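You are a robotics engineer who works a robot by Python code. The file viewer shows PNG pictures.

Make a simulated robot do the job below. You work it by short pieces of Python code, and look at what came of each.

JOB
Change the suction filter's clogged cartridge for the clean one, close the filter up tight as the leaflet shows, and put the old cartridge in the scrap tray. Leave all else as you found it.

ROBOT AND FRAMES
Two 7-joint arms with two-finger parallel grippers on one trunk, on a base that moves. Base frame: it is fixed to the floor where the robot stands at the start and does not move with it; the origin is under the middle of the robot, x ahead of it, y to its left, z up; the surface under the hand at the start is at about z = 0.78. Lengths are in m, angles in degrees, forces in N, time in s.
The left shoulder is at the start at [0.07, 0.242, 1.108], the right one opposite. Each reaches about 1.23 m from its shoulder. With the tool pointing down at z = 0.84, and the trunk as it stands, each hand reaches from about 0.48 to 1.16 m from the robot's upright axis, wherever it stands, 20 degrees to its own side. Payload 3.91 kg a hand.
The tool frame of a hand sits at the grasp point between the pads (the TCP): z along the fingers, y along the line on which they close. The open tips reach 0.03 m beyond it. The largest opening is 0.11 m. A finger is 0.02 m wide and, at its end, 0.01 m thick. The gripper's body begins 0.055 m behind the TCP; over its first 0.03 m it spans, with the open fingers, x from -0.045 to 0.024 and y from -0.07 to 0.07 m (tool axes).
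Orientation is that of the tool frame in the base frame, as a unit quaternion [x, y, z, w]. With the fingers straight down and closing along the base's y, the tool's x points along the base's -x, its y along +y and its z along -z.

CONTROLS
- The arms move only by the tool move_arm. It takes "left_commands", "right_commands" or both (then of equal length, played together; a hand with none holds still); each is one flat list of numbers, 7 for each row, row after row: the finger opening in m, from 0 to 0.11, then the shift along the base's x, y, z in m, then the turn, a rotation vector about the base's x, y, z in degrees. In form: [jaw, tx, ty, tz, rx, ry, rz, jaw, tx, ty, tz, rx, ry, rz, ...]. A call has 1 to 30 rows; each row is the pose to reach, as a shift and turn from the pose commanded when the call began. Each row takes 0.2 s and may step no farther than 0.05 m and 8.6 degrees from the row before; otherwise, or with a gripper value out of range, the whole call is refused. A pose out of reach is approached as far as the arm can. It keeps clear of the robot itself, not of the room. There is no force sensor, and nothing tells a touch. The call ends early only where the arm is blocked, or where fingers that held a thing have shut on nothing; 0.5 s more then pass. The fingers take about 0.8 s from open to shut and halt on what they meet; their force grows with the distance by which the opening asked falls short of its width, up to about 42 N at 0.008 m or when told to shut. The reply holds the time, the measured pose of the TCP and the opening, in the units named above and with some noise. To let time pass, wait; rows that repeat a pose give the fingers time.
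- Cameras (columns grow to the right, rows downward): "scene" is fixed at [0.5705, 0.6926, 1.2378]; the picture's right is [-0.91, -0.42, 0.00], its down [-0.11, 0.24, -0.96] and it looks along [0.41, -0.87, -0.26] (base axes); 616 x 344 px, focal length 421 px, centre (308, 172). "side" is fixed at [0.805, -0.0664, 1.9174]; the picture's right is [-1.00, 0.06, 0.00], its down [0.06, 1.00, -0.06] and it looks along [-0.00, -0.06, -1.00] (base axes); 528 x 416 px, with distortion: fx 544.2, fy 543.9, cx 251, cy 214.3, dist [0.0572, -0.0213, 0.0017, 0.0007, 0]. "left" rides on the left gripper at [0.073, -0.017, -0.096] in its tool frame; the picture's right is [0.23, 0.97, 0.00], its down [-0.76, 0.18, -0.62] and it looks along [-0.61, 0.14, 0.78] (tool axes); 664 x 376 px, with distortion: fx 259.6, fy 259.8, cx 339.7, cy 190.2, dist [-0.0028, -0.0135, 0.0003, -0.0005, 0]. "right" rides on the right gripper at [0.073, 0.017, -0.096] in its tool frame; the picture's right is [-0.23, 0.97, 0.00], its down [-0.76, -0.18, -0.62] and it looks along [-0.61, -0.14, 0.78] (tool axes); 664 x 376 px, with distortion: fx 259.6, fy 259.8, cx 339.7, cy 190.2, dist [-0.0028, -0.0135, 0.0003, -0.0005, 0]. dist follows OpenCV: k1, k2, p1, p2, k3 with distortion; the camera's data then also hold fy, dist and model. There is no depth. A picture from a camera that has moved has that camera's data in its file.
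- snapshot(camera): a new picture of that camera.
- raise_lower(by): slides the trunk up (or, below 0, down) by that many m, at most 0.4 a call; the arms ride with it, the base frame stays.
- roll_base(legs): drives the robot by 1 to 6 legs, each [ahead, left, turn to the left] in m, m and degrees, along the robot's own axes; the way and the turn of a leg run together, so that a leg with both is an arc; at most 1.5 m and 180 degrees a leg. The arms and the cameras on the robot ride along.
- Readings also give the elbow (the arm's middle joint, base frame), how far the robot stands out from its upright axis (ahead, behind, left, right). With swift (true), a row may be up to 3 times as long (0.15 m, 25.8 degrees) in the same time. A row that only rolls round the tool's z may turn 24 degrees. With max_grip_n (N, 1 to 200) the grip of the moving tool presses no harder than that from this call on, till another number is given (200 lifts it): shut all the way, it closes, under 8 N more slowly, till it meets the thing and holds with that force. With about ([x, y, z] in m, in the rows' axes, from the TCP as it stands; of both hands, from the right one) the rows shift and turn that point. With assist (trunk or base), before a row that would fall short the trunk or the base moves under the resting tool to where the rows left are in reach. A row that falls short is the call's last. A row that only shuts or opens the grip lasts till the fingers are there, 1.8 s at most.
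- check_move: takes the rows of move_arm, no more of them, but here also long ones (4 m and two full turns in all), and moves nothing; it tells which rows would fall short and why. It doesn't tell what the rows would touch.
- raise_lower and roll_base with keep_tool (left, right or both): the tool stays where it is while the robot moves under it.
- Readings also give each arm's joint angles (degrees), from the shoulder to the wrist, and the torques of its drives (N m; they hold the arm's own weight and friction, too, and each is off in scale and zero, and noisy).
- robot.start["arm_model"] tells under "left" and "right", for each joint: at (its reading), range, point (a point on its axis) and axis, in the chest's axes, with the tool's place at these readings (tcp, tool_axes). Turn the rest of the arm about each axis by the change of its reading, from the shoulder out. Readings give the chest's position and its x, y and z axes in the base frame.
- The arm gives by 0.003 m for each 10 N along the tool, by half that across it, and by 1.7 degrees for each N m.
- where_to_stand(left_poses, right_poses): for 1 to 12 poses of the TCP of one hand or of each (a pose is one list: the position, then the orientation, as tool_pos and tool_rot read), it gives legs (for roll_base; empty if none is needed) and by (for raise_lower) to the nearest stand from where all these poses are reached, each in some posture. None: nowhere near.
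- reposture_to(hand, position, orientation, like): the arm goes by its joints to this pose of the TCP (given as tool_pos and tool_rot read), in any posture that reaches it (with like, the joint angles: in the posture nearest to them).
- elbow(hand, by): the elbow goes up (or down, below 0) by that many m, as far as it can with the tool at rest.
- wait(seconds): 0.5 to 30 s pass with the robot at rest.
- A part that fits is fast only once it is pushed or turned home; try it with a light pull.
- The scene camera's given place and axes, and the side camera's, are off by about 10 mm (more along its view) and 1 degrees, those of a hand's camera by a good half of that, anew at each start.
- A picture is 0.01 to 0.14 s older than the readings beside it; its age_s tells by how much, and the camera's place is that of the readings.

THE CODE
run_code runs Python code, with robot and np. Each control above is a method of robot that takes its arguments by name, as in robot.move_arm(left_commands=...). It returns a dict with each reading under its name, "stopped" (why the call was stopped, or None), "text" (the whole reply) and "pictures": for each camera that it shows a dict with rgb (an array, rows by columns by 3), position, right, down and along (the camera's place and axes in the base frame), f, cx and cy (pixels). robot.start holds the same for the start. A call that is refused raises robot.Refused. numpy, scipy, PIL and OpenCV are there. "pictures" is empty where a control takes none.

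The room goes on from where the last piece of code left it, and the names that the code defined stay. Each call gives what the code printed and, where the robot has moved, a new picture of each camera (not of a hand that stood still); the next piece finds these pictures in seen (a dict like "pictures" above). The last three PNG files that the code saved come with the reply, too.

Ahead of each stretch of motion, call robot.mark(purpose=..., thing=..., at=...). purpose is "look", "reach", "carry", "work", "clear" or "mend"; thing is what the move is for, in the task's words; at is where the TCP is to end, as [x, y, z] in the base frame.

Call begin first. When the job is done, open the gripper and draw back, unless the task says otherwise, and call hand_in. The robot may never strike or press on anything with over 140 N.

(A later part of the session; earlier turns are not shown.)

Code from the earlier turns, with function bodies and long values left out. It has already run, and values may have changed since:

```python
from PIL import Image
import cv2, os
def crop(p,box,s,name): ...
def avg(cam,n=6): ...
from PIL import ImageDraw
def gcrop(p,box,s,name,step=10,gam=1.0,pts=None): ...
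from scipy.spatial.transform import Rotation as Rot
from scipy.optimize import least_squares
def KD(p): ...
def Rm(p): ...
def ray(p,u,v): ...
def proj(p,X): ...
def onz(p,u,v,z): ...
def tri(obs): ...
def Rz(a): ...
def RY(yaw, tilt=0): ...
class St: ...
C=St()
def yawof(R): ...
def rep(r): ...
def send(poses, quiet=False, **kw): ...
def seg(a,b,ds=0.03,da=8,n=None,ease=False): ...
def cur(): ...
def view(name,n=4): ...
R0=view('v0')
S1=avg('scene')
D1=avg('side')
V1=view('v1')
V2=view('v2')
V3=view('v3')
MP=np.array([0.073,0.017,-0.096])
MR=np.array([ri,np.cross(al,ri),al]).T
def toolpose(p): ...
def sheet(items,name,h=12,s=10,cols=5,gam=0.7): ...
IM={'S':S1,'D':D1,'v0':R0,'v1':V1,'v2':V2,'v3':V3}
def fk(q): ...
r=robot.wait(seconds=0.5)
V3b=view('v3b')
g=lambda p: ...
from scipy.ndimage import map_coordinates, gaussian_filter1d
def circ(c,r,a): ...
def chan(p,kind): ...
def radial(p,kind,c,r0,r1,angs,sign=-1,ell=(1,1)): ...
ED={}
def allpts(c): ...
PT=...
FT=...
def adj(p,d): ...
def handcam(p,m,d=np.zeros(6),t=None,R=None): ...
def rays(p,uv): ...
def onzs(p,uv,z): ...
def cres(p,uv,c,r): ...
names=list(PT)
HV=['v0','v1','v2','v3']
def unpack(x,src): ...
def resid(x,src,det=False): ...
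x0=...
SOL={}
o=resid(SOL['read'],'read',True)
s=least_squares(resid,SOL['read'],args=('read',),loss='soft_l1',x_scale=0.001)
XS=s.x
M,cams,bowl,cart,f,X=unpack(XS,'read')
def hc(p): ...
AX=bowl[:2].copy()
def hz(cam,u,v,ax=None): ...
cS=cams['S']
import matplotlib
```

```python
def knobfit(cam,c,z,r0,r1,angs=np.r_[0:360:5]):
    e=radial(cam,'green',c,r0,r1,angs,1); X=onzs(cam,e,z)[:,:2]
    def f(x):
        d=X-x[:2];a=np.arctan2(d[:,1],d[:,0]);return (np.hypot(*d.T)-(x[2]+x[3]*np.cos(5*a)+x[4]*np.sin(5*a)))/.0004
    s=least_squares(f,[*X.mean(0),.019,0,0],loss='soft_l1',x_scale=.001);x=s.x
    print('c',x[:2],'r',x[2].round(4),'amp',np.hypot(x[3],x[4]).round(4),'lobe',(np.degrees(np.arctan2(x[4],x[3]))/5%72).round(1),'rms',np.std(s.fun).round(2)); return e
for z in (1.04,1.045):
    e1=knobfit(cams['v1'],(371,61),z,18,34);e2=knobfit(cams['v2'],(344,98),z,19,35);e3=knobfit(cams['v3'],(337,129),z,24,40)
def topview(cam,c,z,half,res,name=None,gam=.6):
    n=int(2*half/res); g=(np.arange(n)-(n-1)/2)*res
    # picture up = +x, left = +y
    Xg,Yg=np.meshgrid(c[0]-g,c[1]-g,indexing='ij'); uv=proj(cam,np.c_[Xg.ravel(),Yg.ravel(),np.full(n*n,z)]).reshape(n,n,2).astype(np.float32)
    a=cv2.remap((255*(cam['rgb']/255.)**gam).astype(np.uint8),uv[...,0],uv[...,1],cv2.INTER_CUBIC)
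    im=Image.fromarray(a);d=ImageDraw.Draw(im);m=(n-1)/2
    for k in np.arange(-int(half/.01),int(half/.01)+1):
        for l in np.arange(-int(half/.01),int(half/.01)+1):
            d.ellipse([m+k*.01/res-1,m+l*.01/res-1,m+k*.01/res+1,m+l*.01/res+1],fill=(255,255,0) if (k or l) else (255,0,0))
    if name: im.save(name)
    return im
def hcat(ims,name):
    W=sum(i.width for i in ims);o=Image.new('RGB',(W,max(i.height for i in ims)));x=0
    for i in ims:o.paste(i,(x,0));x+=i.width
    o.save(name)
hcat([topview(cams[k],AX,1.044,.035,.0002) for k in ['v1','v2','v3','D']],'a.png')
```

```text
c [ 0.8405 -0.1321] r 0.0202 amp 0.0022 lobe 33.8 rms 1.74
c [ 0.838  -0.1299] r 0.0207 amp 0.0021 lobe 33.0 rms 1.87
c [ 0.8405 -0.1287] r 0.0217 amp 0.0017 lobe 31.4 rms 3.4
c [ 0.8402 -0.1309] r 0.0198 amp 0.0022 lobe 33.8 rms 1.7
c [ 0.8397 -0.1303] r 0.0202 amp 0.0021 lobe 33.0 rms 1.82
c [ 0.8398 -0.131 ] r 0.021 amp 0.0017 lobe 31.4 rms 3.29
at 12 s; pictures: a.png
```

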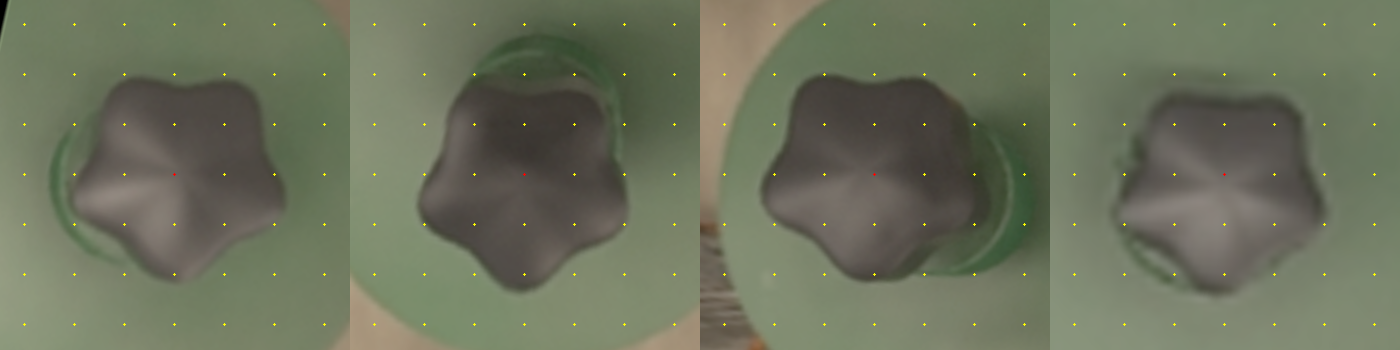

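```python
AX=np.array([0.8400,-0.1304]); TZ=0.777
def sync(k=1.0):
    # shift my book-keeping of the commanded place onto the reading (free air only)
    C.p=C.p+k*(np.array(C.last['right_tool_pos'])-C.p)
C.p=np.array([0.8336,-0.1306,1.1027])
def ydir(yaw): return RY(yaw).apply([0,1,0])
def xdir(yaw): return RY(yaw).apply([1,0,0])
def kp(yaw,z,e=0.0013,ex=0): return np.r_[AX,z]+e*ydir(yaw)+ex*xdir(yaw)
robot.mark(purpose='reach',thing="filter's knob",at=list(kp(-272.5,1.058)))
send(seg(cur(),(0.058,kp(-272.5,1.058),-272.5,0),n=4,ease=True))
V4=view('v4'); gcrop(V4,(220,60,480,270),4,'a.png',gam=0.6)
gcrop(avg('scene'),(320,110,410,190),10,'b.png',gam=0.7)
```

```text
t 13.6 stop None p [ 0.8388 -0.1306  1.0561] err mm [ 0.1 -0.3 -1.9] rot err [-0.16  0.17 -0.09] jaw 0.0587 
   q [78.2, 35.6, -78.9, 93.9, -99.7, 94.7, 149.5] tau [69.51, 4.44, 24.58, 3.52, -0.03, -0.29, 0.13]
at 14 s; pictures: scene, right, side, a.png, b.png
```

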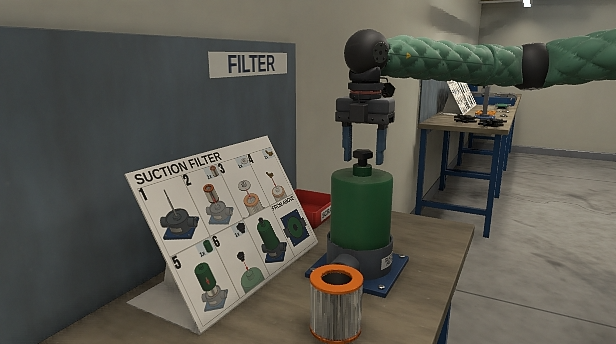

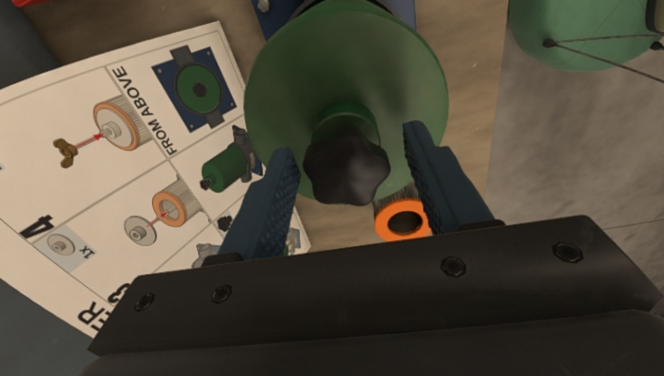

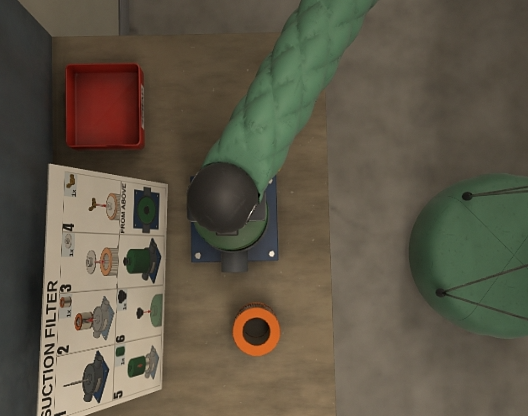

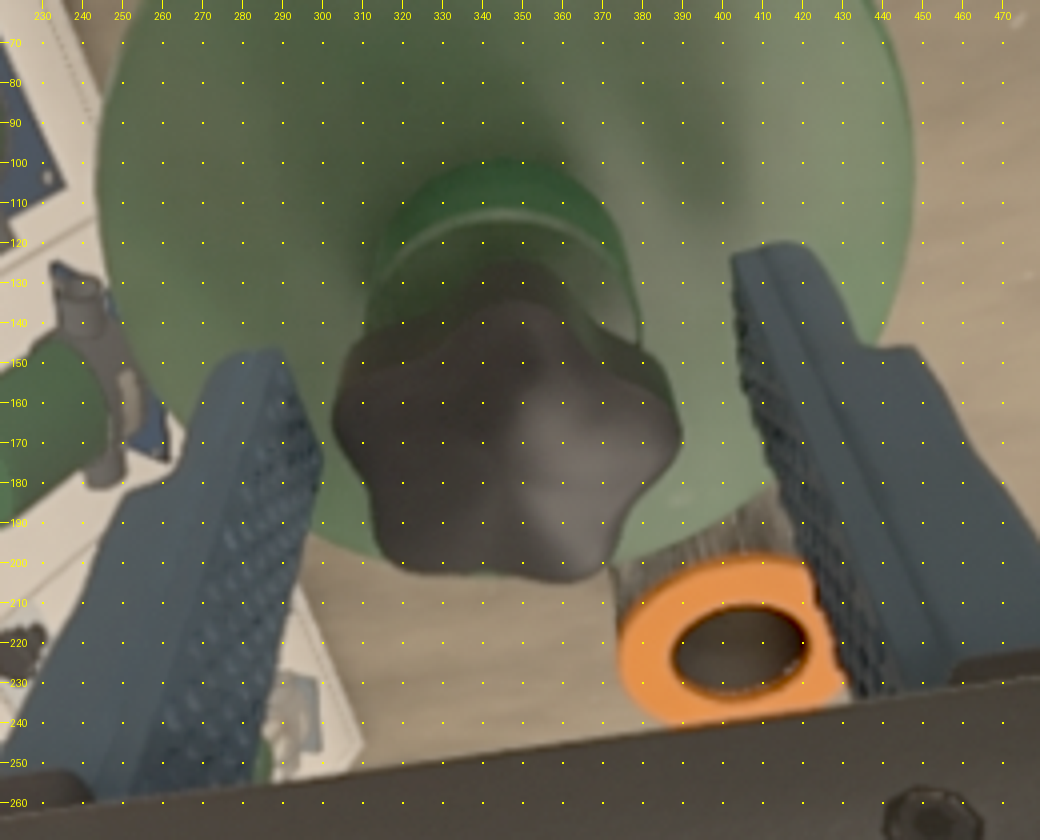

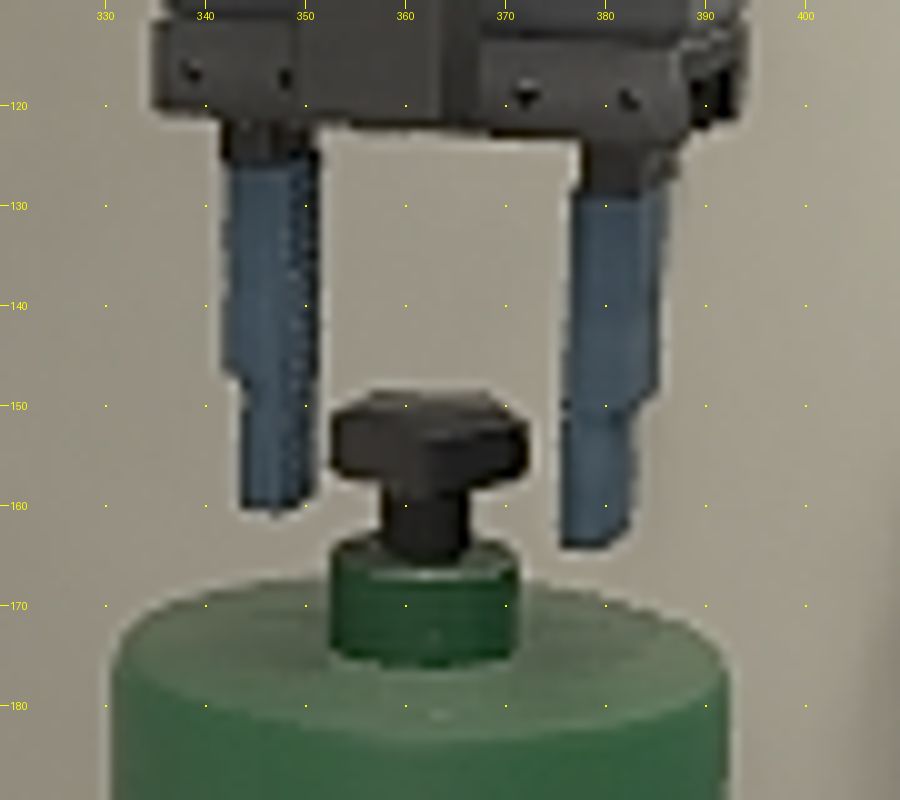

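```python
def edges(cam,kind,c,r,angs,w=5,sign=-1,sig=7):
    I=chan(cam,kind); P0=proj(cam,circ(c,r,angs));P1=proj(cam,circ(c,r*1.01,angs));n=P1-P0;n/=np.linalg.norm(n,axis=1)[:,None];out=[]
    rr=np.arange(-w-2,w+2,.1)
    for p,nn in zip(P0,n):
        u=p[0]+rr*nn[0];v=p[1]+rr*nn[1]
        if u.min()<1 or v.min()<1 or u.max()>I.shape[1]-2 or v.max()>I.shape[0]-2: continue
        d=gaussian_filter1d(map_coordinates(I,[v,u],order=1),sig,order=1); d=np.abs(d) if sign==0 else d*sign
        k=20+np.argmax(d[20:-20]); out.append((u[k],v[k]))
    return np.array(out)
def fitc(cam,e,c,r,free='z'):
    if free=='z': s=least_squares(lambda x:cres(cam,e,x,r),c,loss='soft_l1',f_scale=.4,x_scale=.001); return s.x,r,np.median(np.abs(s.fun))
    s=least_squares(lambda x:cres(cam,e,[x[0],x[1],c[2]],x[2]),[c[0],c[1],r],loss='soft_l1',f_scale=.4,x_scale=.001); return np.r_[s.x[:2],c[2]],s.x[2],np.median(np.abs(s.fun))
c4=hc(V4); e=edges(c4,'green',bowl[:3],bowl[3],np.r_[0:360:4]); e=e[(e[:,1]>70)&((e[:,1]<125)|((e[:,1]<140)&(e[:,0]>400))|((e[:,1]>185)&(e[:,0]>375)&(e[:,0]<408))|((e[:,1]>190)&(e[:,0]>297)&(e[:,0]<312)))]
print(fitc(c4,e,bowl[:3],bowl[3]))
e=knobfit(c4,(346,169),1.045,30,48,np.r_[-10:190:5])
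robot.mark(purpose='work',thing="filter's knob",at=list(kp(15.5,1.059)))
send([(0.0,C.p.copy(),C.yaw,0)])
V5=view('v5')
def turn(y1,z1,j=None,step=24,e=0.0013,ex=0,**kw):
    y0=C.yaw;z0=C.p[2];n=int(np.ceil(abs(y1-y0)/step-1e-9)); j=C.j if j is None else j
    return send([(j,kp(y0+(y1-y0)*k/n,z0+(z1-z0)*k/n,e,ex),y0+(y1-y0)*k/n,0) for k in range(1,n+1)],**kw)
turn(-240.5,1.0582,step=8)
V6=view('v6'); gcrop(V5,(220,60,480,270),3,'a.png',gam=0.6); gcrop(V6,(220,60,480,270),3,'b.png',gam=0.6)
```

```text
(array([ 0.8405, -0.1294,  0.9952]), np.float64(0.06433845109332793), np.float64(0.3186130374472309))
c [ 0.8408 -0.1285] r 0.0201 amp 0.002 lobe 33.4 rms 8.26
t 14.7 stop None p [ 0.84   -0.1307  1.0571] err mm [ 1.3 -0.4 -0.9] rot err [-0.01 -0.32 -0.09] jaw 0.04 
   q [78.2, 35.8, -78.8, 94.1, -100.0, 94.3, 149.5] tau [68.31, 3.68, 24.01, 5.27, 0.78, 0.16, 0.21]
t 15.9 stop None p [ 0.8405 -0.1306  1.0572] err mm [ 1.6  0.4 -1. ] rot err [ 0.24 -0.27 -0.27] jaw 0.04 
   q [79.0, 36.0, -79.9, 94.1, -99.3, 93.5, 117.8] tau [68.92, 6.07, 24.31, 4.7, 0.64, 0.37, 0.16]
at 16 s; pictures: scene, right, side, a.png, b.png
```

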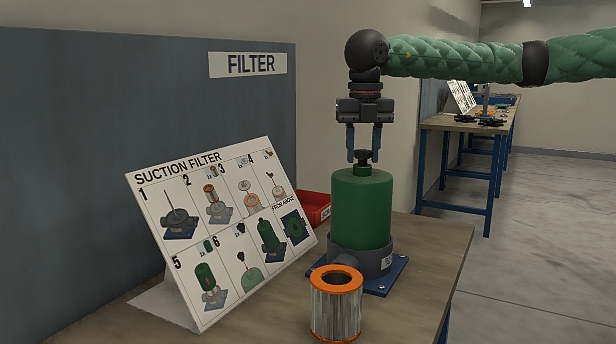

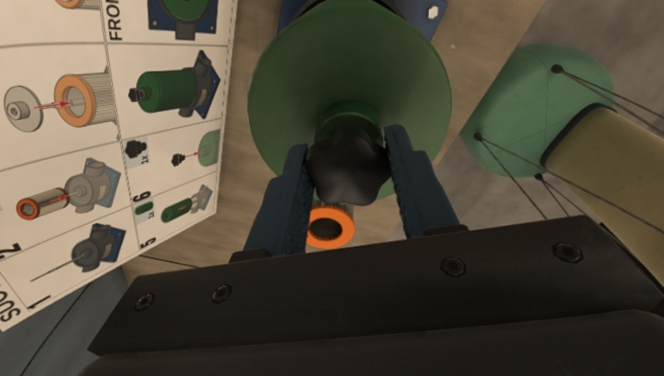

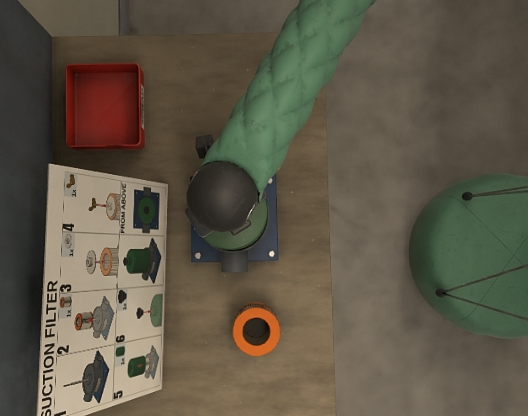

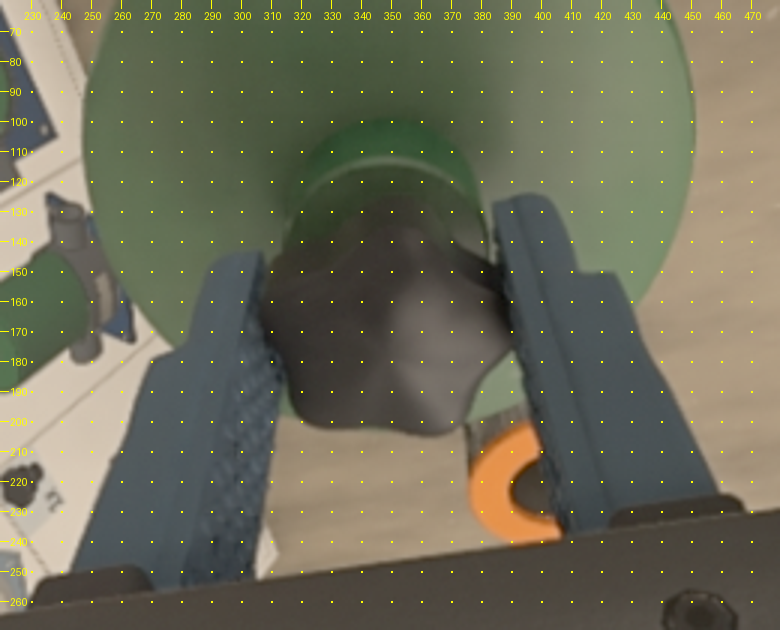

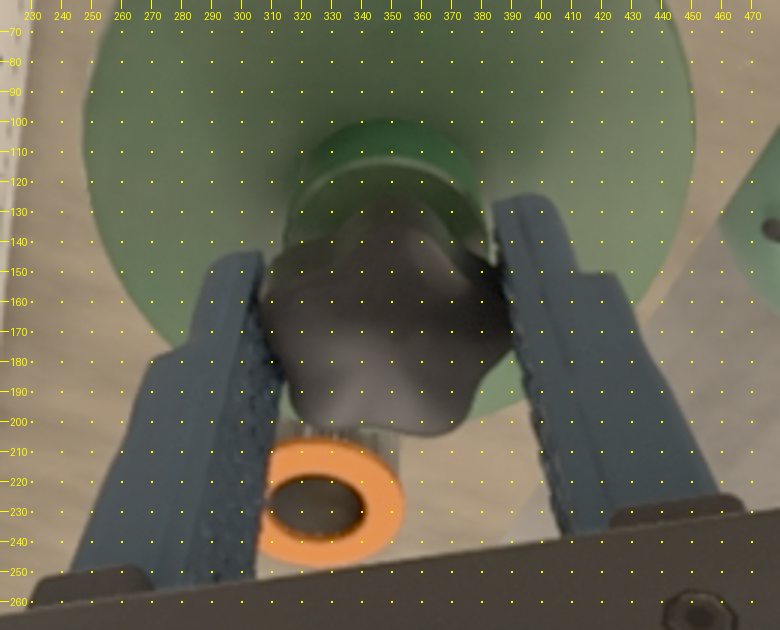

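```python
AX=np.array([0.8403,-0.1304])
def turn(y1,z1,j=None,step=23.5,e=0.0,ex=0,**kw):
    y0=C.yaw;z0=C.p[2];n=int(np.ceil(abs(y1-y0)/step-1e-9)); j=C.j if j is None else j
    return send([(j,kp(y0+(y1-y0)*k/n,z0+(z1-z0)*k/n,e,ex),y0+(y1-y0)*k/n,0) for k in range(1,n+1)],**kw)
try:
    turn(39.5,1.0595)
except robot.Refused as ex: print(ex)
V7=view('v7'); gcrop(V7,(220,60,480,270),3,'a.png',gam=0.6); S7=avg('scene'); gcrop(S7,(320,110,410,190),10,'b.png',gam=0.7)
```

```text
t 18.7 stop None p [ 0.8391 -0.1285  1.0574] err mm [-1.2  1.9 -2.1] rot err [-0.25  0.03 -0.24] jaw 0.04 
   q [84.9, 36.2, -88.4, 93.9, -94.9, 88.7, -161.5] tau [74.97, 2.12, 28.22, -0.07, -0.66, -0.66, 0.24]
at 19 s; pictures: scene, right, side, a.png, b.png
```

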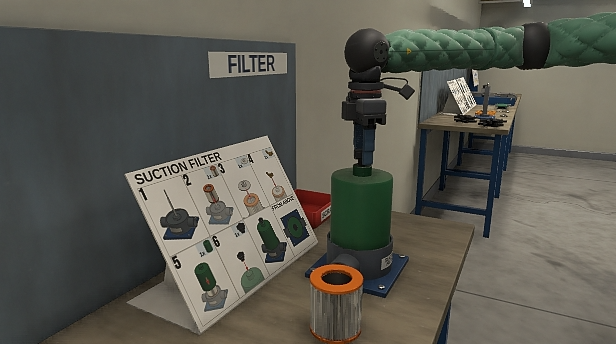

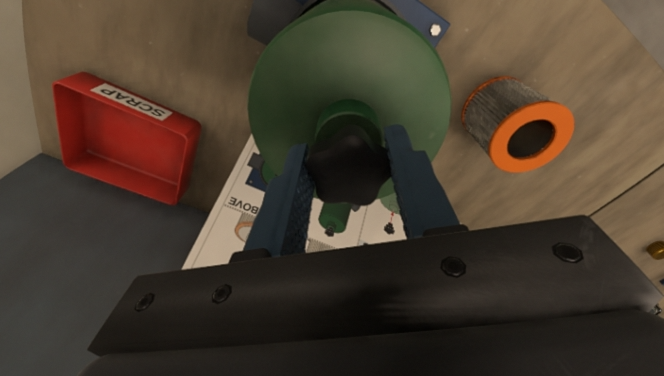

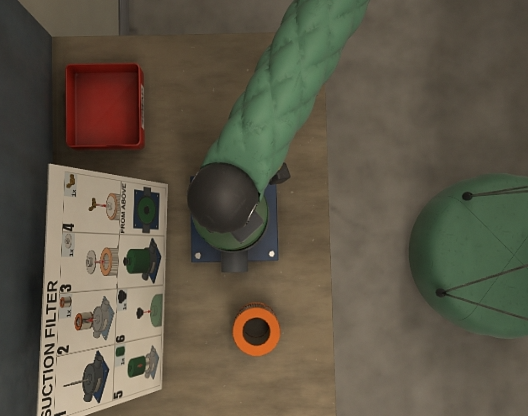

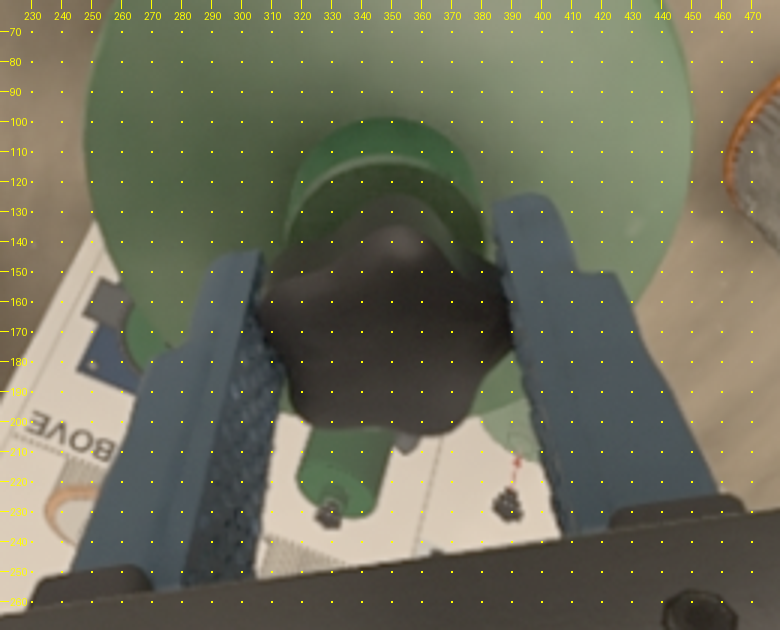

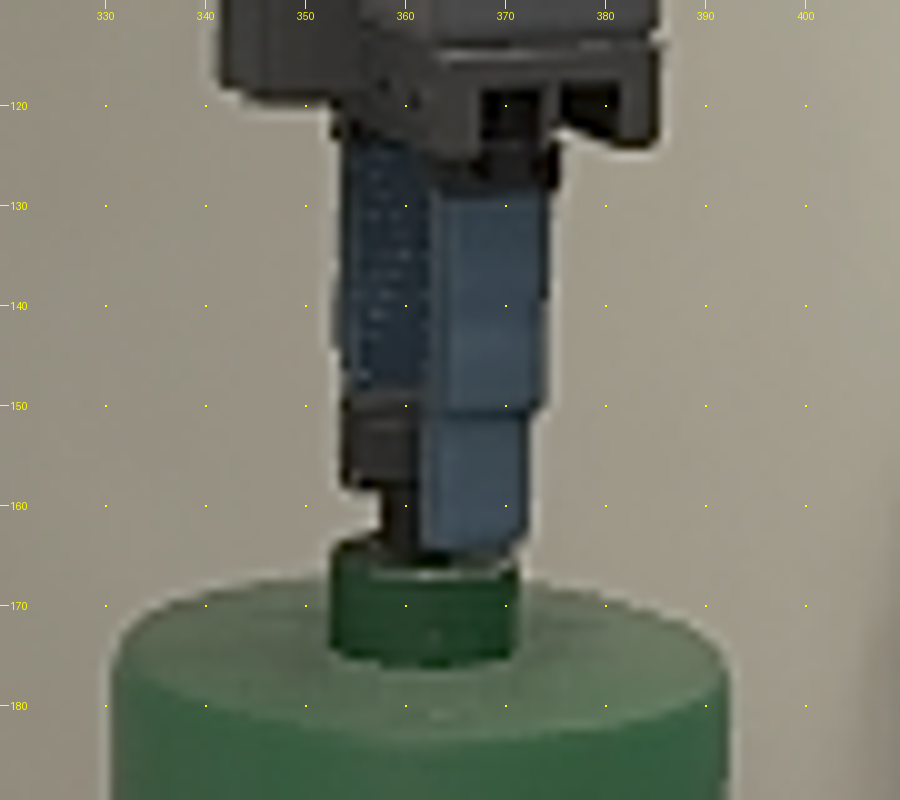

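```python
TC=handcam(V3,M,t=np.zeros(3),R=np.eye(3))
def fmask(jaw,pad=4):
    m=np.zeros((376,664),np.uint8)
    for s in (-1,1):
        for (z0,z1,th,w) in [(0.030,0.002,0.011,0.010),(0.003,-0.055,0.016,0.012)]:
            Pn=[[x,s*(jaw/2+0.0007+y),z] for x in (-w,w) for y in (0,th) for z in (z0,z1)]
            cv2.fillConvexPoly(m,cv2.convexHull(proj(TC,Pn).astype(np.float32)).astype(np.int32),1)
    cv2.fillConvexPoly(m,np.array([[135,274],[585,213],[664,295],[664,376],[75,376]]),1)
    return cv2.dilate(m,np.ones((2*pad+1,2*pad+1),np.uint8))
def free(e,jaw,pad=4):
    m=fmask(jaw,pad); return e[m[np.round(e[:,1]).astype(int),np.round(e[:,0]).astype(int)]==0]
def bowlfit(V,c0=None):
    c=hc(V); c0=bowl[:3] if c0 is None else c0
    e=edges(c,'green',c0,bowl[3],np.r_[0:360:1.5]); e=free(e,V['jaw']); e=e[(e[:,1]>85)&~((e[:,0]>300)&(e[:,0]<395))]
    x,r,res=fitc(c,e,c0,bowl[3]); 
    print('bowl',x,'in tool mm',np.round(V['tR'].inv().apply(x-V['tp'])*1e3,2),'res',round(res,2),len(e),'camtool-read',np.round((toolpose(V)[0]-V['tp'])*1e3,1)); return x
for V in (V2,V3,V3b,V4,V5,V6,V7): bowlfit(V)
def hubedge(V):
    I=chan(V,'gray'); o=[]
    for u in (338,343,348,353,358):
        v=np.arange(90,122,.1); d=gaussian_filter1d(map_coordinates(I,[v,np.full(len(v),u)],order=1),7,order=1); o.append(v[np.argmin(d[:150])])
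    return np.round(o,1)
for V in (V5,V6,V7): print(hubedge(V))
print(proj(TC,[[0.0195,0,0.059],[0.0195,0,0.060]]))
```

```text
bowl [ 0.8396 -0.1302  0.9938] in tool mm [  6.47  -0.82 143.08] res 0.08 53 camtool-read [ 0.8  2.4 -0.1]
bowl [ 0.84  -0.13   0.994] in tool mm [ -1.02  -6.38 108.49] res 0.15 57 camtool-read [ 0.1  2.4 -0.7]
bowl [ 0.8401 -0.1291  0.9944] in tool mm [ -1.66  -6.17 108.55] res 0.19 55 camtool-read [ 0.7  1.8 -1.6]
bowl [ 0.8406 -0.1291  0.9949] in tool mm [-1.72 -1.88 61.16] res 0.35 59 camtool-read [ 0.1  2.1 -0.7]
bowl [ 0.8404 -0.1291  0.995 ] in tool mm [-1.65 -0.02 62.06] res 0.26 61 camtool-read [ 0.6  1.1 -0.2]
bowl [ 0.84  -0.129  0.995] in tool mm [-1.52  0.05 62.16] res 0.18 61 camtool-read [-0.2  1.5 -0.4]
bowl [ 0.8401 -0.1278  0.9944] in tool mm [-1.36  0.09 63.02] res 0.14 60 camtool-read [ 0.4 -1.1 -0.1]
[100.4  99.3  98.5  98.1  95.1]
[100.5  99.3  98.8  99.1  95.8]
[100.   98.8  98.4  98.7  99.8]
[[340.5987  97.7812]
 [340.6203  97.1973]]
at 19 s; pictures: none, as the robot has not moved
```

```python
AX=np.array([0.8403,-0.1293])
KT=312.
def rowsturn(y0,y1,z0,z1,j,step=23.5,ax=None):
    ax=AX if ax is None else ax
    n=int(np.ceil(abs(y1-y0)/step-1e-9)); return [(j,np.r_[ax,z0+(z1-z0)*k/n],y0+(y1-y0)*k/n,0) for k in range(1,n+1)]
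def regrip(y,z,jo,jc=0.0,**kw):
    ps=[(jo,C.p.copy(),C.yaw,0)]+rowsturn(C.yaw,y,C.p[2],z,jo)
    ps.append((jc,)+ps[-1][1:]); return send(ps,**kw)
robot.mark(purpose='work',thing="filter's knob",at=[*AX,1.062])
regrip(-284.5,1.058,0.056); Va=view('k2a'); bowlfit(Va)
turn(39.5,1.062); Vb=view('k2b'); bowlfit(Vb); KT+=324
gcrop(Va,(220,60,480,270),3,'a.png',gam=0.6);gcrop(Vb,(220,60,480,270),3,'b.png',gam=0.6); gcrop(avg('scene'),(320,110,410,190),8,'c.png',gam=0.7)
```

```text
t 23.3 stop None p [ 0.8401 -0.1299  1.0572] err mm [-0.2 -0.6 -0.8] rot err [ 0.07 -0.09 -0.04] jaw 0.04 
   q [78.3, 35.6, -78.9, 93.9, -99.8, 94.3, 161.4] tau [70.54, 4.54, 25.17, 2.0, -0.28, -0.19, 0.15]
bowl [ 0.8403 -0.1299  0.9943] in tool mm [ 0.02 -0.12 62.9 ] res 0.16 62 camtool-read [-0.7  1.1 -0.9]
t 26.6 stop None p [ 0.8399 -0.1295  1.0584] err mm [-0.4 -0.2 -3.6] rot err [-0.07 -0.15  0.02] jaw 0.04 
   q [85.3, 36.2, -88.4, 94.0, -94.6, 88.6, -161.6] tau [77.33, 1.04, 29.89, 1.94, 0.22, -0.35, 0.17]
bowl [ 0.8397 -0.1299  0.9945] in tool mm [ 0.48 -0.07 63.85] res 0.19 61 camtool-read [ 1.6  0.4 -0.4]
at 27 s; pictures: scene, side, a.png, b.png, c.png
```

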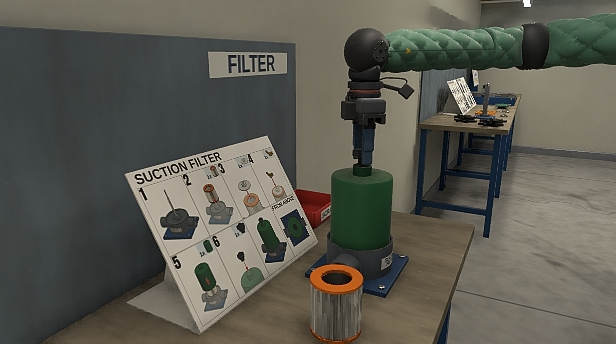

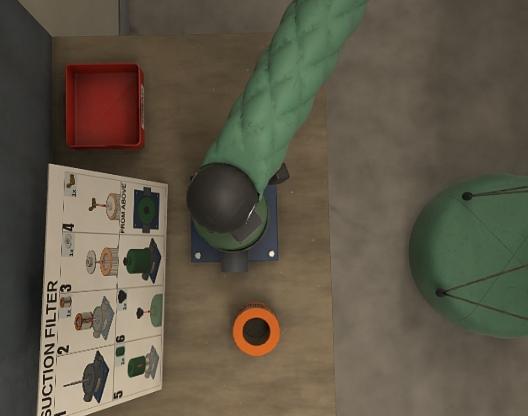

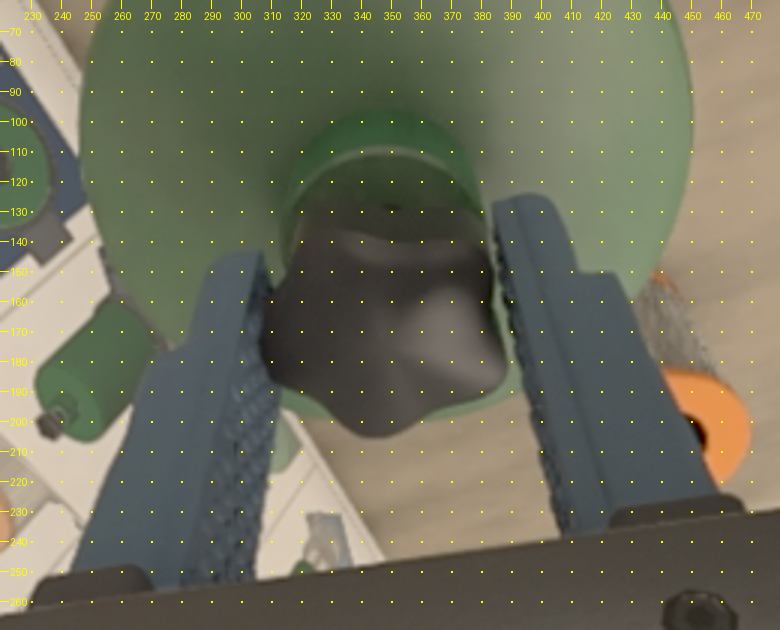

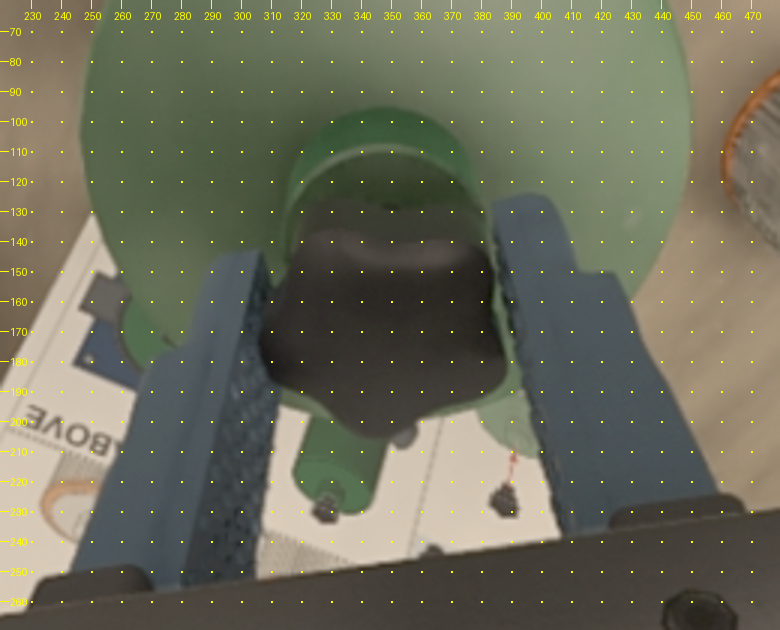

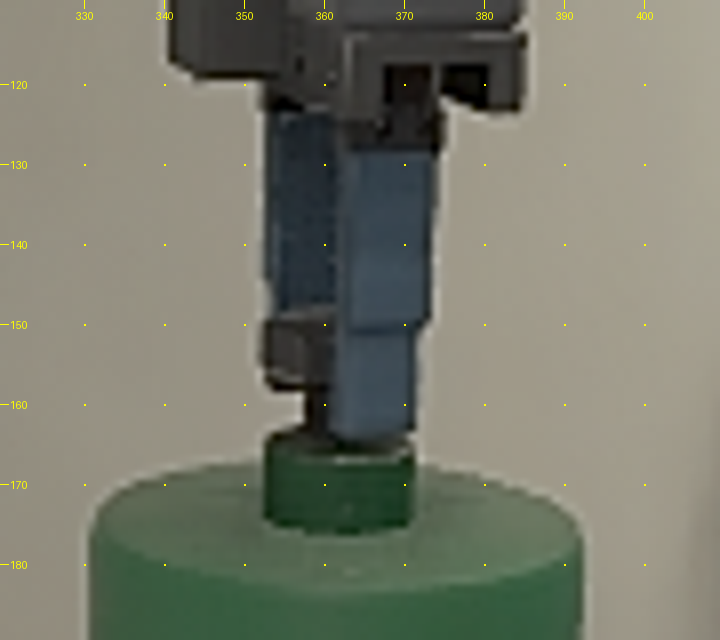

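```python
zg=1.059
for k in range(3):
    robot.mark(purpose='work',thing="filter's knob",at=[*AX,zg+.004])
    regrip(-284.5,zg,0.056); Va=view('ka'); xa=bowlfit(Va); ha=Va['tp'][2]-xa[2]
    r=turn(39.5,zg+.004); Vb=view('kb'); xb=bowlfit(Vb); hb=Vb['tp'][2]-xb[2]; KT+=324
    print('== total',KT,'rise',round((hb-ha)*1e3,2)); zg+=.001
    if hb-ha>0.002 or r['stopped'] or r['right_joint torques'][0]<73.5: break
gcrop(Vb,(220,60,480,270),3,'b.png',gam=0.6); gcrop(avg('scene'),(320,110,410,190),8,'c.png',gam=0.7)
```

```text
t 31.2 stop None p [ 0.8396 -0.1294  1.0581] err mm [-0.7 -0.1 -0.9] rot err [0.09 0.07 0.12] jaw 0.04 
   q [78.4, 35.5, -78.9, 93.7, -99.5, 94.5, 161.4] tau [70.64, 4.78, 25.43, 2.11, -0.47, -0.3, 0.13]
bowl [ 0.8399 -0.1291  0.9945] in tool mm [-0.28 -0.35 63.62] res 0.23 61 camtool-read [1.  0.6 0.2]
t 34.4 stop None p [ 0.839  -0.1304  1.0595] err mm [-1.3 -1.1 -3.5] rot err [0.07 0.15 0.02] jaw 0.04 
   q [85.7, 36.2, -89.0, 93.9, -94.1, 88.3, -161.7] tau [78.83, 1.47, 32.29, 2.32, 0.27, -0.51, 0.23]
bowl [ 0.8388 -0.1306  0.995 ] in tool mm [ 0.24 -0.22 64.47] res 0.23 61 camtool-read [ 2.6  1.2 -1.1]
== total 960.0 rise 0.85
t 39.3 stop None p [ 0.8399 -0.1295  1.0577] err mm [-0.4 -0.2 -2.3] rot err [ 0.18  0.14 -0.2 ] jaw 0.04 
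   q [78.7, 35.6, -79.3, 93.7, -99.3, 94.2, 161.6] tau [70.69, 5.29, 25.41, 2.23, -0.47, -0.27, 0.24]
bowl [ 0.84   -0.1295  0.9939] in tool mm [ 0.16 -0.29 63.79] res 0.21 61 camtool-read [1.1 1.9 0.3]
t 42.6 stop None p [ 0.8408 -0.1302  1.0586] err mm [ 0.5 -0.9 -5.4] rot err [ 0.25 -0.03 -0.09] jaw 0.04 
   q [85.7, 36.3, -89.0, 94.1, -94.2, 88.1, -161.7] tau [79.08, 3.39, 29.81, 1.47, 0.26, 0.35, 0.22]
bowl [ 0.8405 -0.1304  0.9939] in tool mm [ 0.58 -0.2  64.65] res 0.23 60 camtool-read [0.5 1.2 0.7]
== total 1284.0 rise 0.86
t 46.9 stop None p [ 0.8403 -0.1277  1.0601] err mm [ 0.   1.6 -0.9] rot err [-0.07  0.09 -0.13] jaw 0.0395 
   q [78.7, 35.5, -79.1, 93.7, -99.4, 94.6, 161.6] tau [70.34, 4.77, 25.5, 1.4, -0.42, -0.23, 0.16]
bowl [ 0.8404 -0.1281  0.9942] in tool mm [ 0.24 -0.24 65.89] res 0.24 62 camtool-read [0.8 0.9 0.1]
t 50.3 stop None p [ 0.8398 -0.1294  1.0637] err mm [-0.5 -0.1 -1.3] rot err [ 0.08 -0.22  0.12] jaw 0.0395 
   q [85.6, 36.2, -88.5, 93.9, -94.2, 88.5, -162.0] tau [70.41, 2.64, 25.14, 1.44, 0.08, -0.16, 0.21]
bowl [ 0.8401 -0.13    0.9947] in tool mm [ 0.38 -0.59 68.95] res 0.26 58 camtool-read [-0.2  0.6  0.4]
== total 1608.0 rise 3.07
at 50 s; pictures: scene, right, side, b.png, c.png
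```

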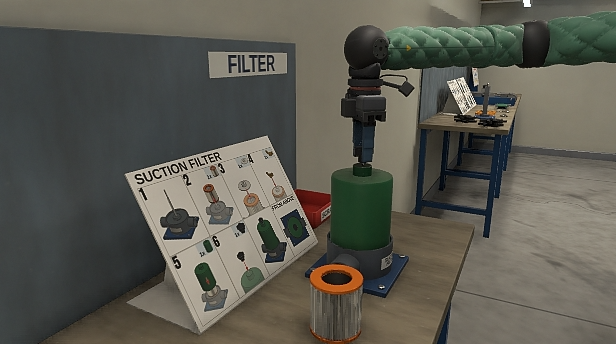

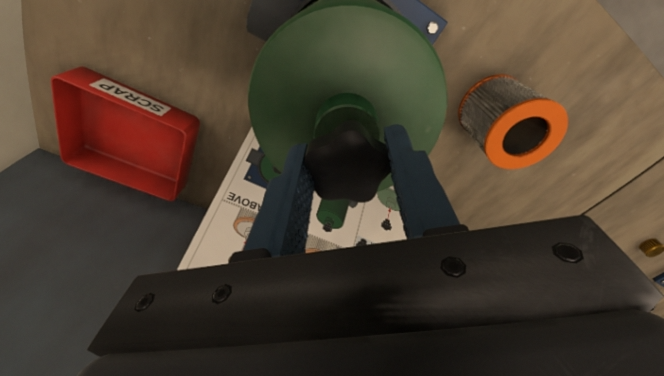

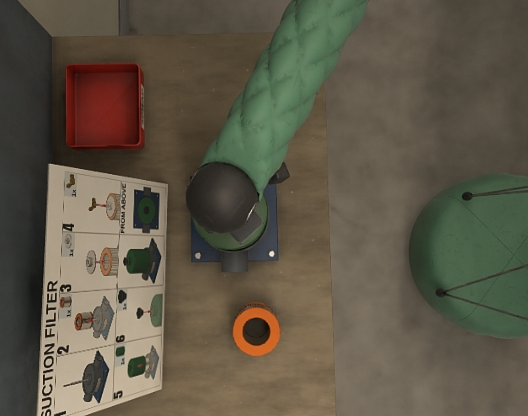

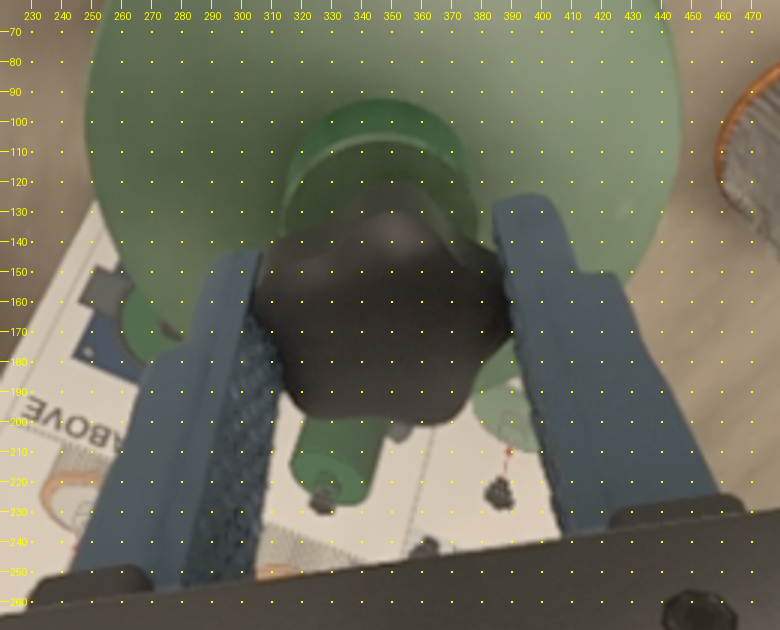

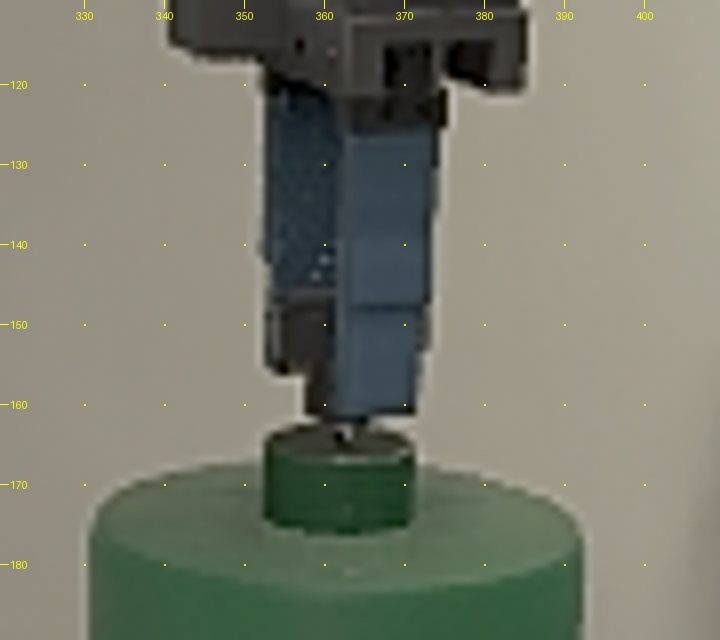

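```python
VKfree=Vb
def path(wps,j=None,yaw=None,tilt=None,blend=0.04,vmax=0.045,acc=0.012,v0=0.008,v1=0.004,rs=(0.0,1.0),js=(0,1),da=8.2,start=None):
    j0,p0,y0,t0=cur() if start is None else start
    j=j0 if j is None else j; yaw=y0 if yaw is None else yaw; tilt=t0 if tilt is None else tilt
    W=[np.array(p0,float)]+[np.array(w,float) for w in wps]; pts=[W[0]]
    bl=blend if hasattr(blend,'__len__') else [blend]*(len(W)-2)
    for i in range(1,len(W)-1):
        a=W[i-1]-W[i];b=W[i+1]-W[i];la=np.linalg.norm(a);lb=np.linalg.norm(b)
        A=W[i]+a/la*min(bl[i-1],la*(1 if i==1 else .5));B=W[i]+b/lb*min(bl[i-1],lb*(1 if i==len(W)-2 else .5))
        pts+=[(1-s)**2*A+2*s*(1-s)*W[i]+s*s*B for s in np.linspace(0,1,15)]
    pts.append(W[-1]);pts=np.array(pts);sl=np.r_[0,np.cumsum(np.linalg.norm(np.diff(pts,axis=0),axis=1))];L=sl[-1]
    s=np.linspace(0,L,2000);fr=np.clip((s/L-rs[0])/(rs[1]-rs[0]),0,1);fj=np.clip((s/L-js[0])/(js[1]-js[0]),0,1)
    v=np.minimum(vmax,np.minimum(np.sqrt(v0**2+2*acc*s),np.sqrt(v1**2+2*acc*(L-s))))
    dt=np.maximum(np.diff(s)/v[1:],np.diff(fr)*np.hypot(yaw-y0,tilt-t0)/da);T=np.r_[0,np.cumsum(dt)];n=int(np.ceil(T[-1]));out=[]
    for k in range(1,n+1):
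        sk=np.interp(T[-1]*k/n,T,s);f=np.interp(sk,s,fr)
        out.append((j0+(j-j0)*np.interp(sk,s,fj),np.array([np.interp(sk,sl,pts[:,i]) for i in range(3)]),y0+(yaw-y0)*f,t0+(tilt-t0)*f))
    return out
KN=np.array([0.73,-0.43])
robot.mark(purpose='carry',thing="filter's knob",at=[*KN,0.817])
send(path([[*AX,1.11],[0.765,-0.33,1.09],[*KN,0.92],[*KN,0.823]],yaw=0,blend=[.025,.08,.06],rs=(.1,.7)))
Vc=view('kc'); Sx=avg('scene')
gcrop(Sx,(320,140,410,190),10,'a.png',gam=0.7); gcrop(Sx,(395,190,470,260),10,'b.png',gam=0.7); gcrop(Vc,(220,60,480,270),3,'c.png',gam=0.6)
```

```text
t 53.9 stop None p [ 0.7292 -0.4308  0.823 ] err mm [-0.8 -0.8  0. ] rot err [-0.11  0.11  0.34] jaw 0.0395 
   q [69.3, 61.7, -94.1, 98.9, -104.4, 69.4, -140.0] tau [51.21, 14.51, 22.35, 3.75, 0.16, -0.18, 0.18]
at 54 s; pictures: scene, right, side, a.png, b.png, c.png
```

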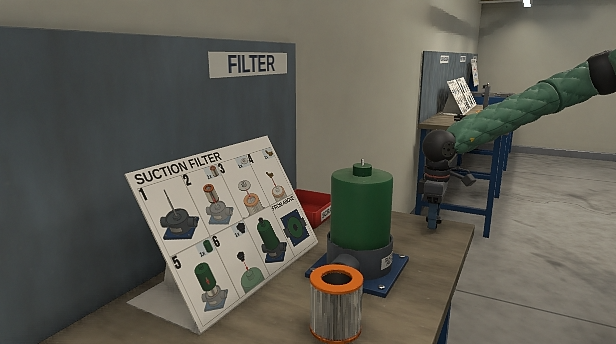

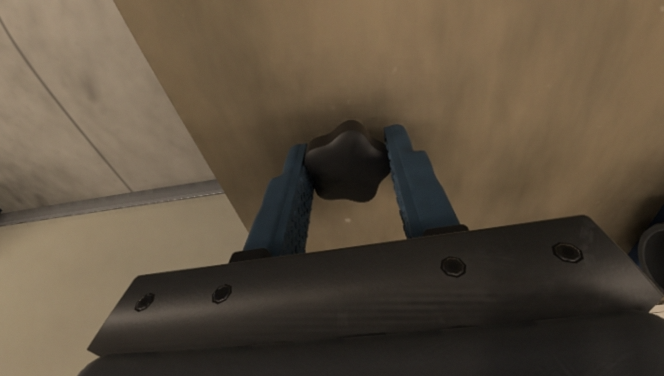

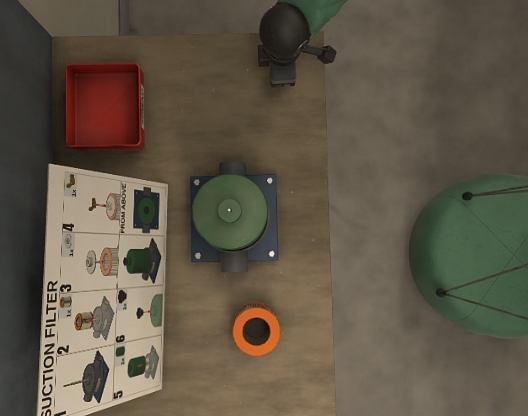

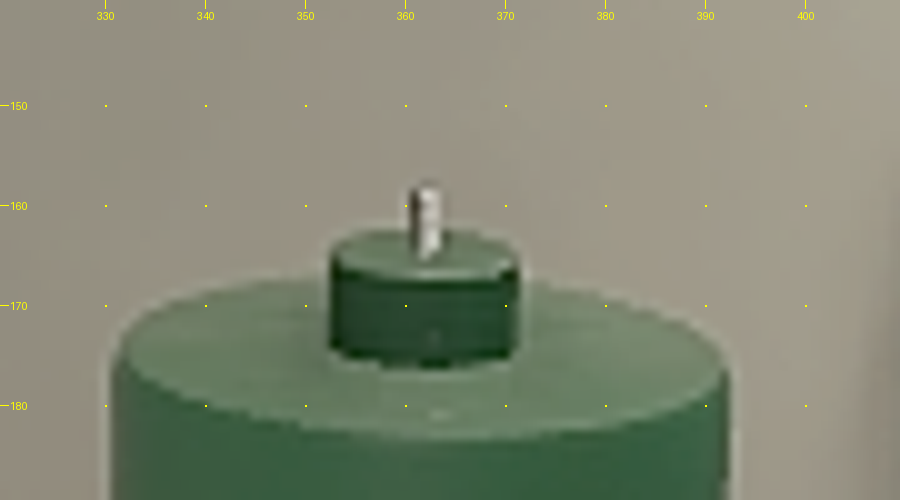

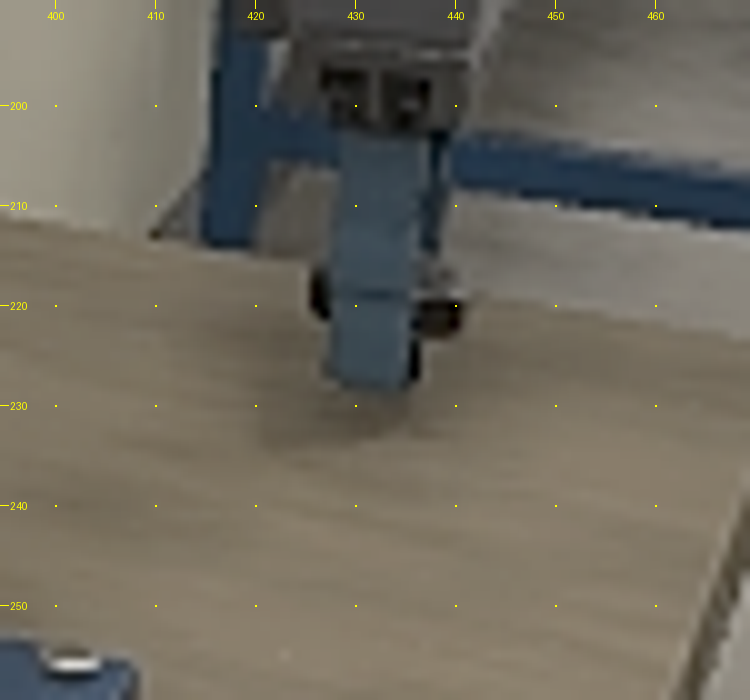

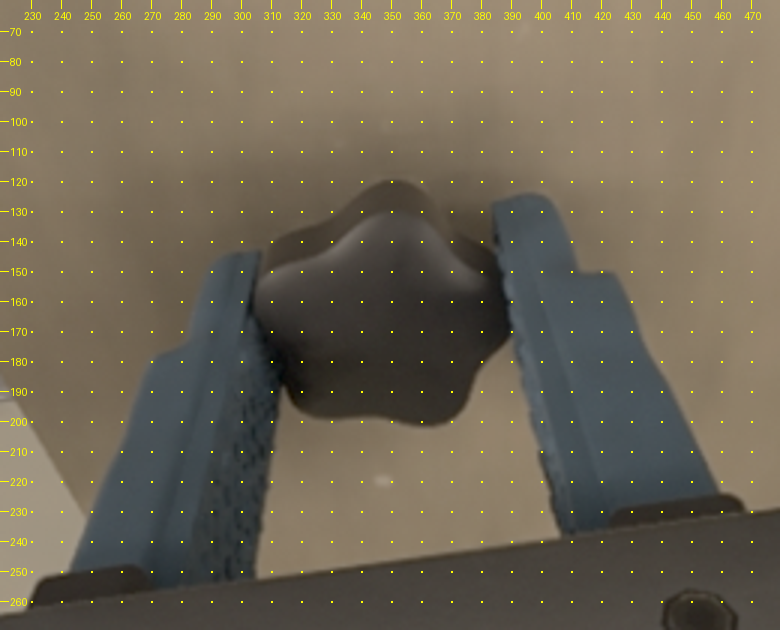

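```python
print(tri([(hc(Vc),347,219.5),(cams['D'],247.2,69.5),(cams['v0'],324.3,126.2),(cams['v2'],559.6,21.5)]))
print('rod top',hz(cS,362.1,158.3))
r=send(seg(cur(),(0,[*KN,0.8175],0,0),n=2))
```

```text
(array([ 0.7931, -0.4448,  0.7792]), [array([-0.3, -0.9]), array([-0.2,  0.1]), array([0.3, 0.1]), array([0.7, 0.1])])
rod top (np.float64(1.0315753868207551), np.float64(6.982801977388695e-05))
t 55.3 stop None p [ 0.7292 -0.4291  0.8168] err mm [-0.8  0.9 -0.7] rot err [-0.11  0.   -0.11] jaw 0.0395 
   q [68.9, 61.3, -94.1, 98.4, -104.5, 69.1, -139.6] tau [48.38, 13.51, 20.56, 3.36, 0.05, -0.3, 0.2]
at 55 s; pictures: scene, right, side
```

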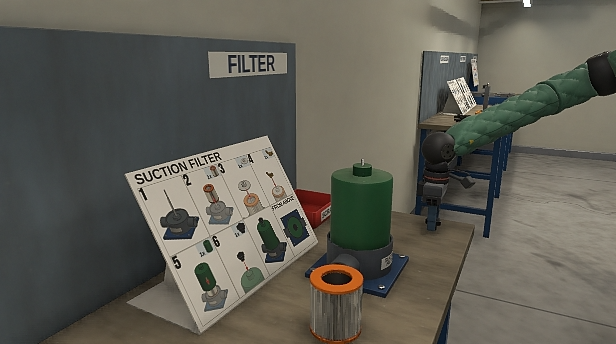

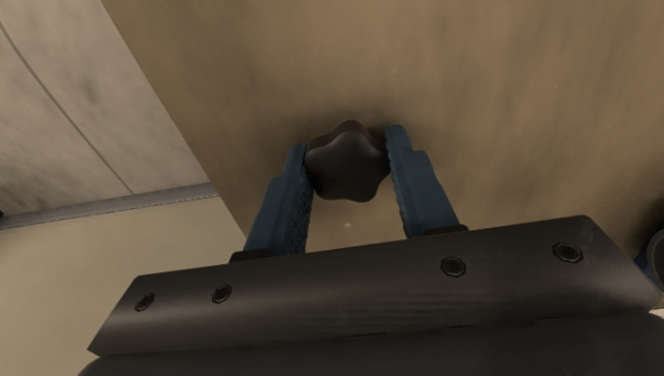

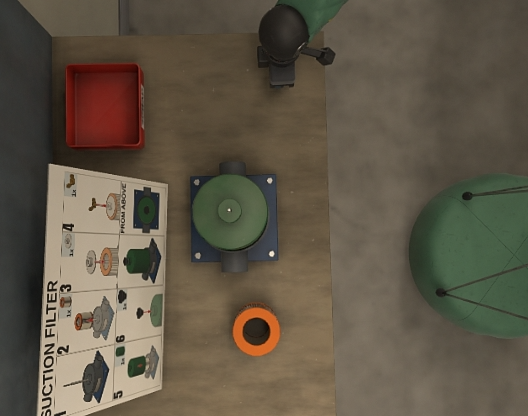

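```python
robot.mark(purpose='clear',thing="filter's knob",at=[*KN,0.8175])
send([(0.06,C.p.copy(),0,0)]); VKdown=view('kdown')
robot.mark(purpose='reach',thing="filter's bowl",at=[*AX,1.032])
send(path([[*KN,0.93],[0.77,-0.32,1.09],[*AX,1.11],[*AX,1.0325]],j=0.06,blend=[.06,.08,.035]))
Vh=view('hub0'); bowlfit(Vh); Sx=avg('scene')
gcrop(Sx,(320,120,470,250),7,'a.png',gam=0.7); gcrop(VKdown,(220,60,480,270),3,'b.png',gam=0.6); gcrop(Vh,(220,60,480,270),3,'c.png',gam=0.6)
```

```text
t 56.1 stop None p [ 0.7293 -0.428   0.8167] err mm [-0.7  2.  -0.8] rot err [ 0.    0.11 -0.11] jaw 0.0601 
   q [68.8, 61.3, -94.1, 98.4, -104.4, 69.1, -139.6] tau [51.05, 14.7, 22.62, 3.95, 0.08, -0.21, 0.17]
t 60.4 stop None p [ 0.8398 -0.1315  1.0317] err mm [-0.5 -2.2 -0.8] rot err [-0.11  0.   -0.11] jaw 0.0601 
   q [83.7, 36.0, -89.2, 93.3, -95.7, 87.2, -122.4] tau [69.36, 2.24, 25.01, 2.05, 0.17, -0.28, 0.13]
bowl [ 0.8399 -0.1314  0.994 ] in tool mm [-0.12  0.16 37.7 ] res 0.25 61 camtool-read [1.5 1.6 1.4]
at 60 s; pictures: scene, right, side, a.png, b.png, c.png
```

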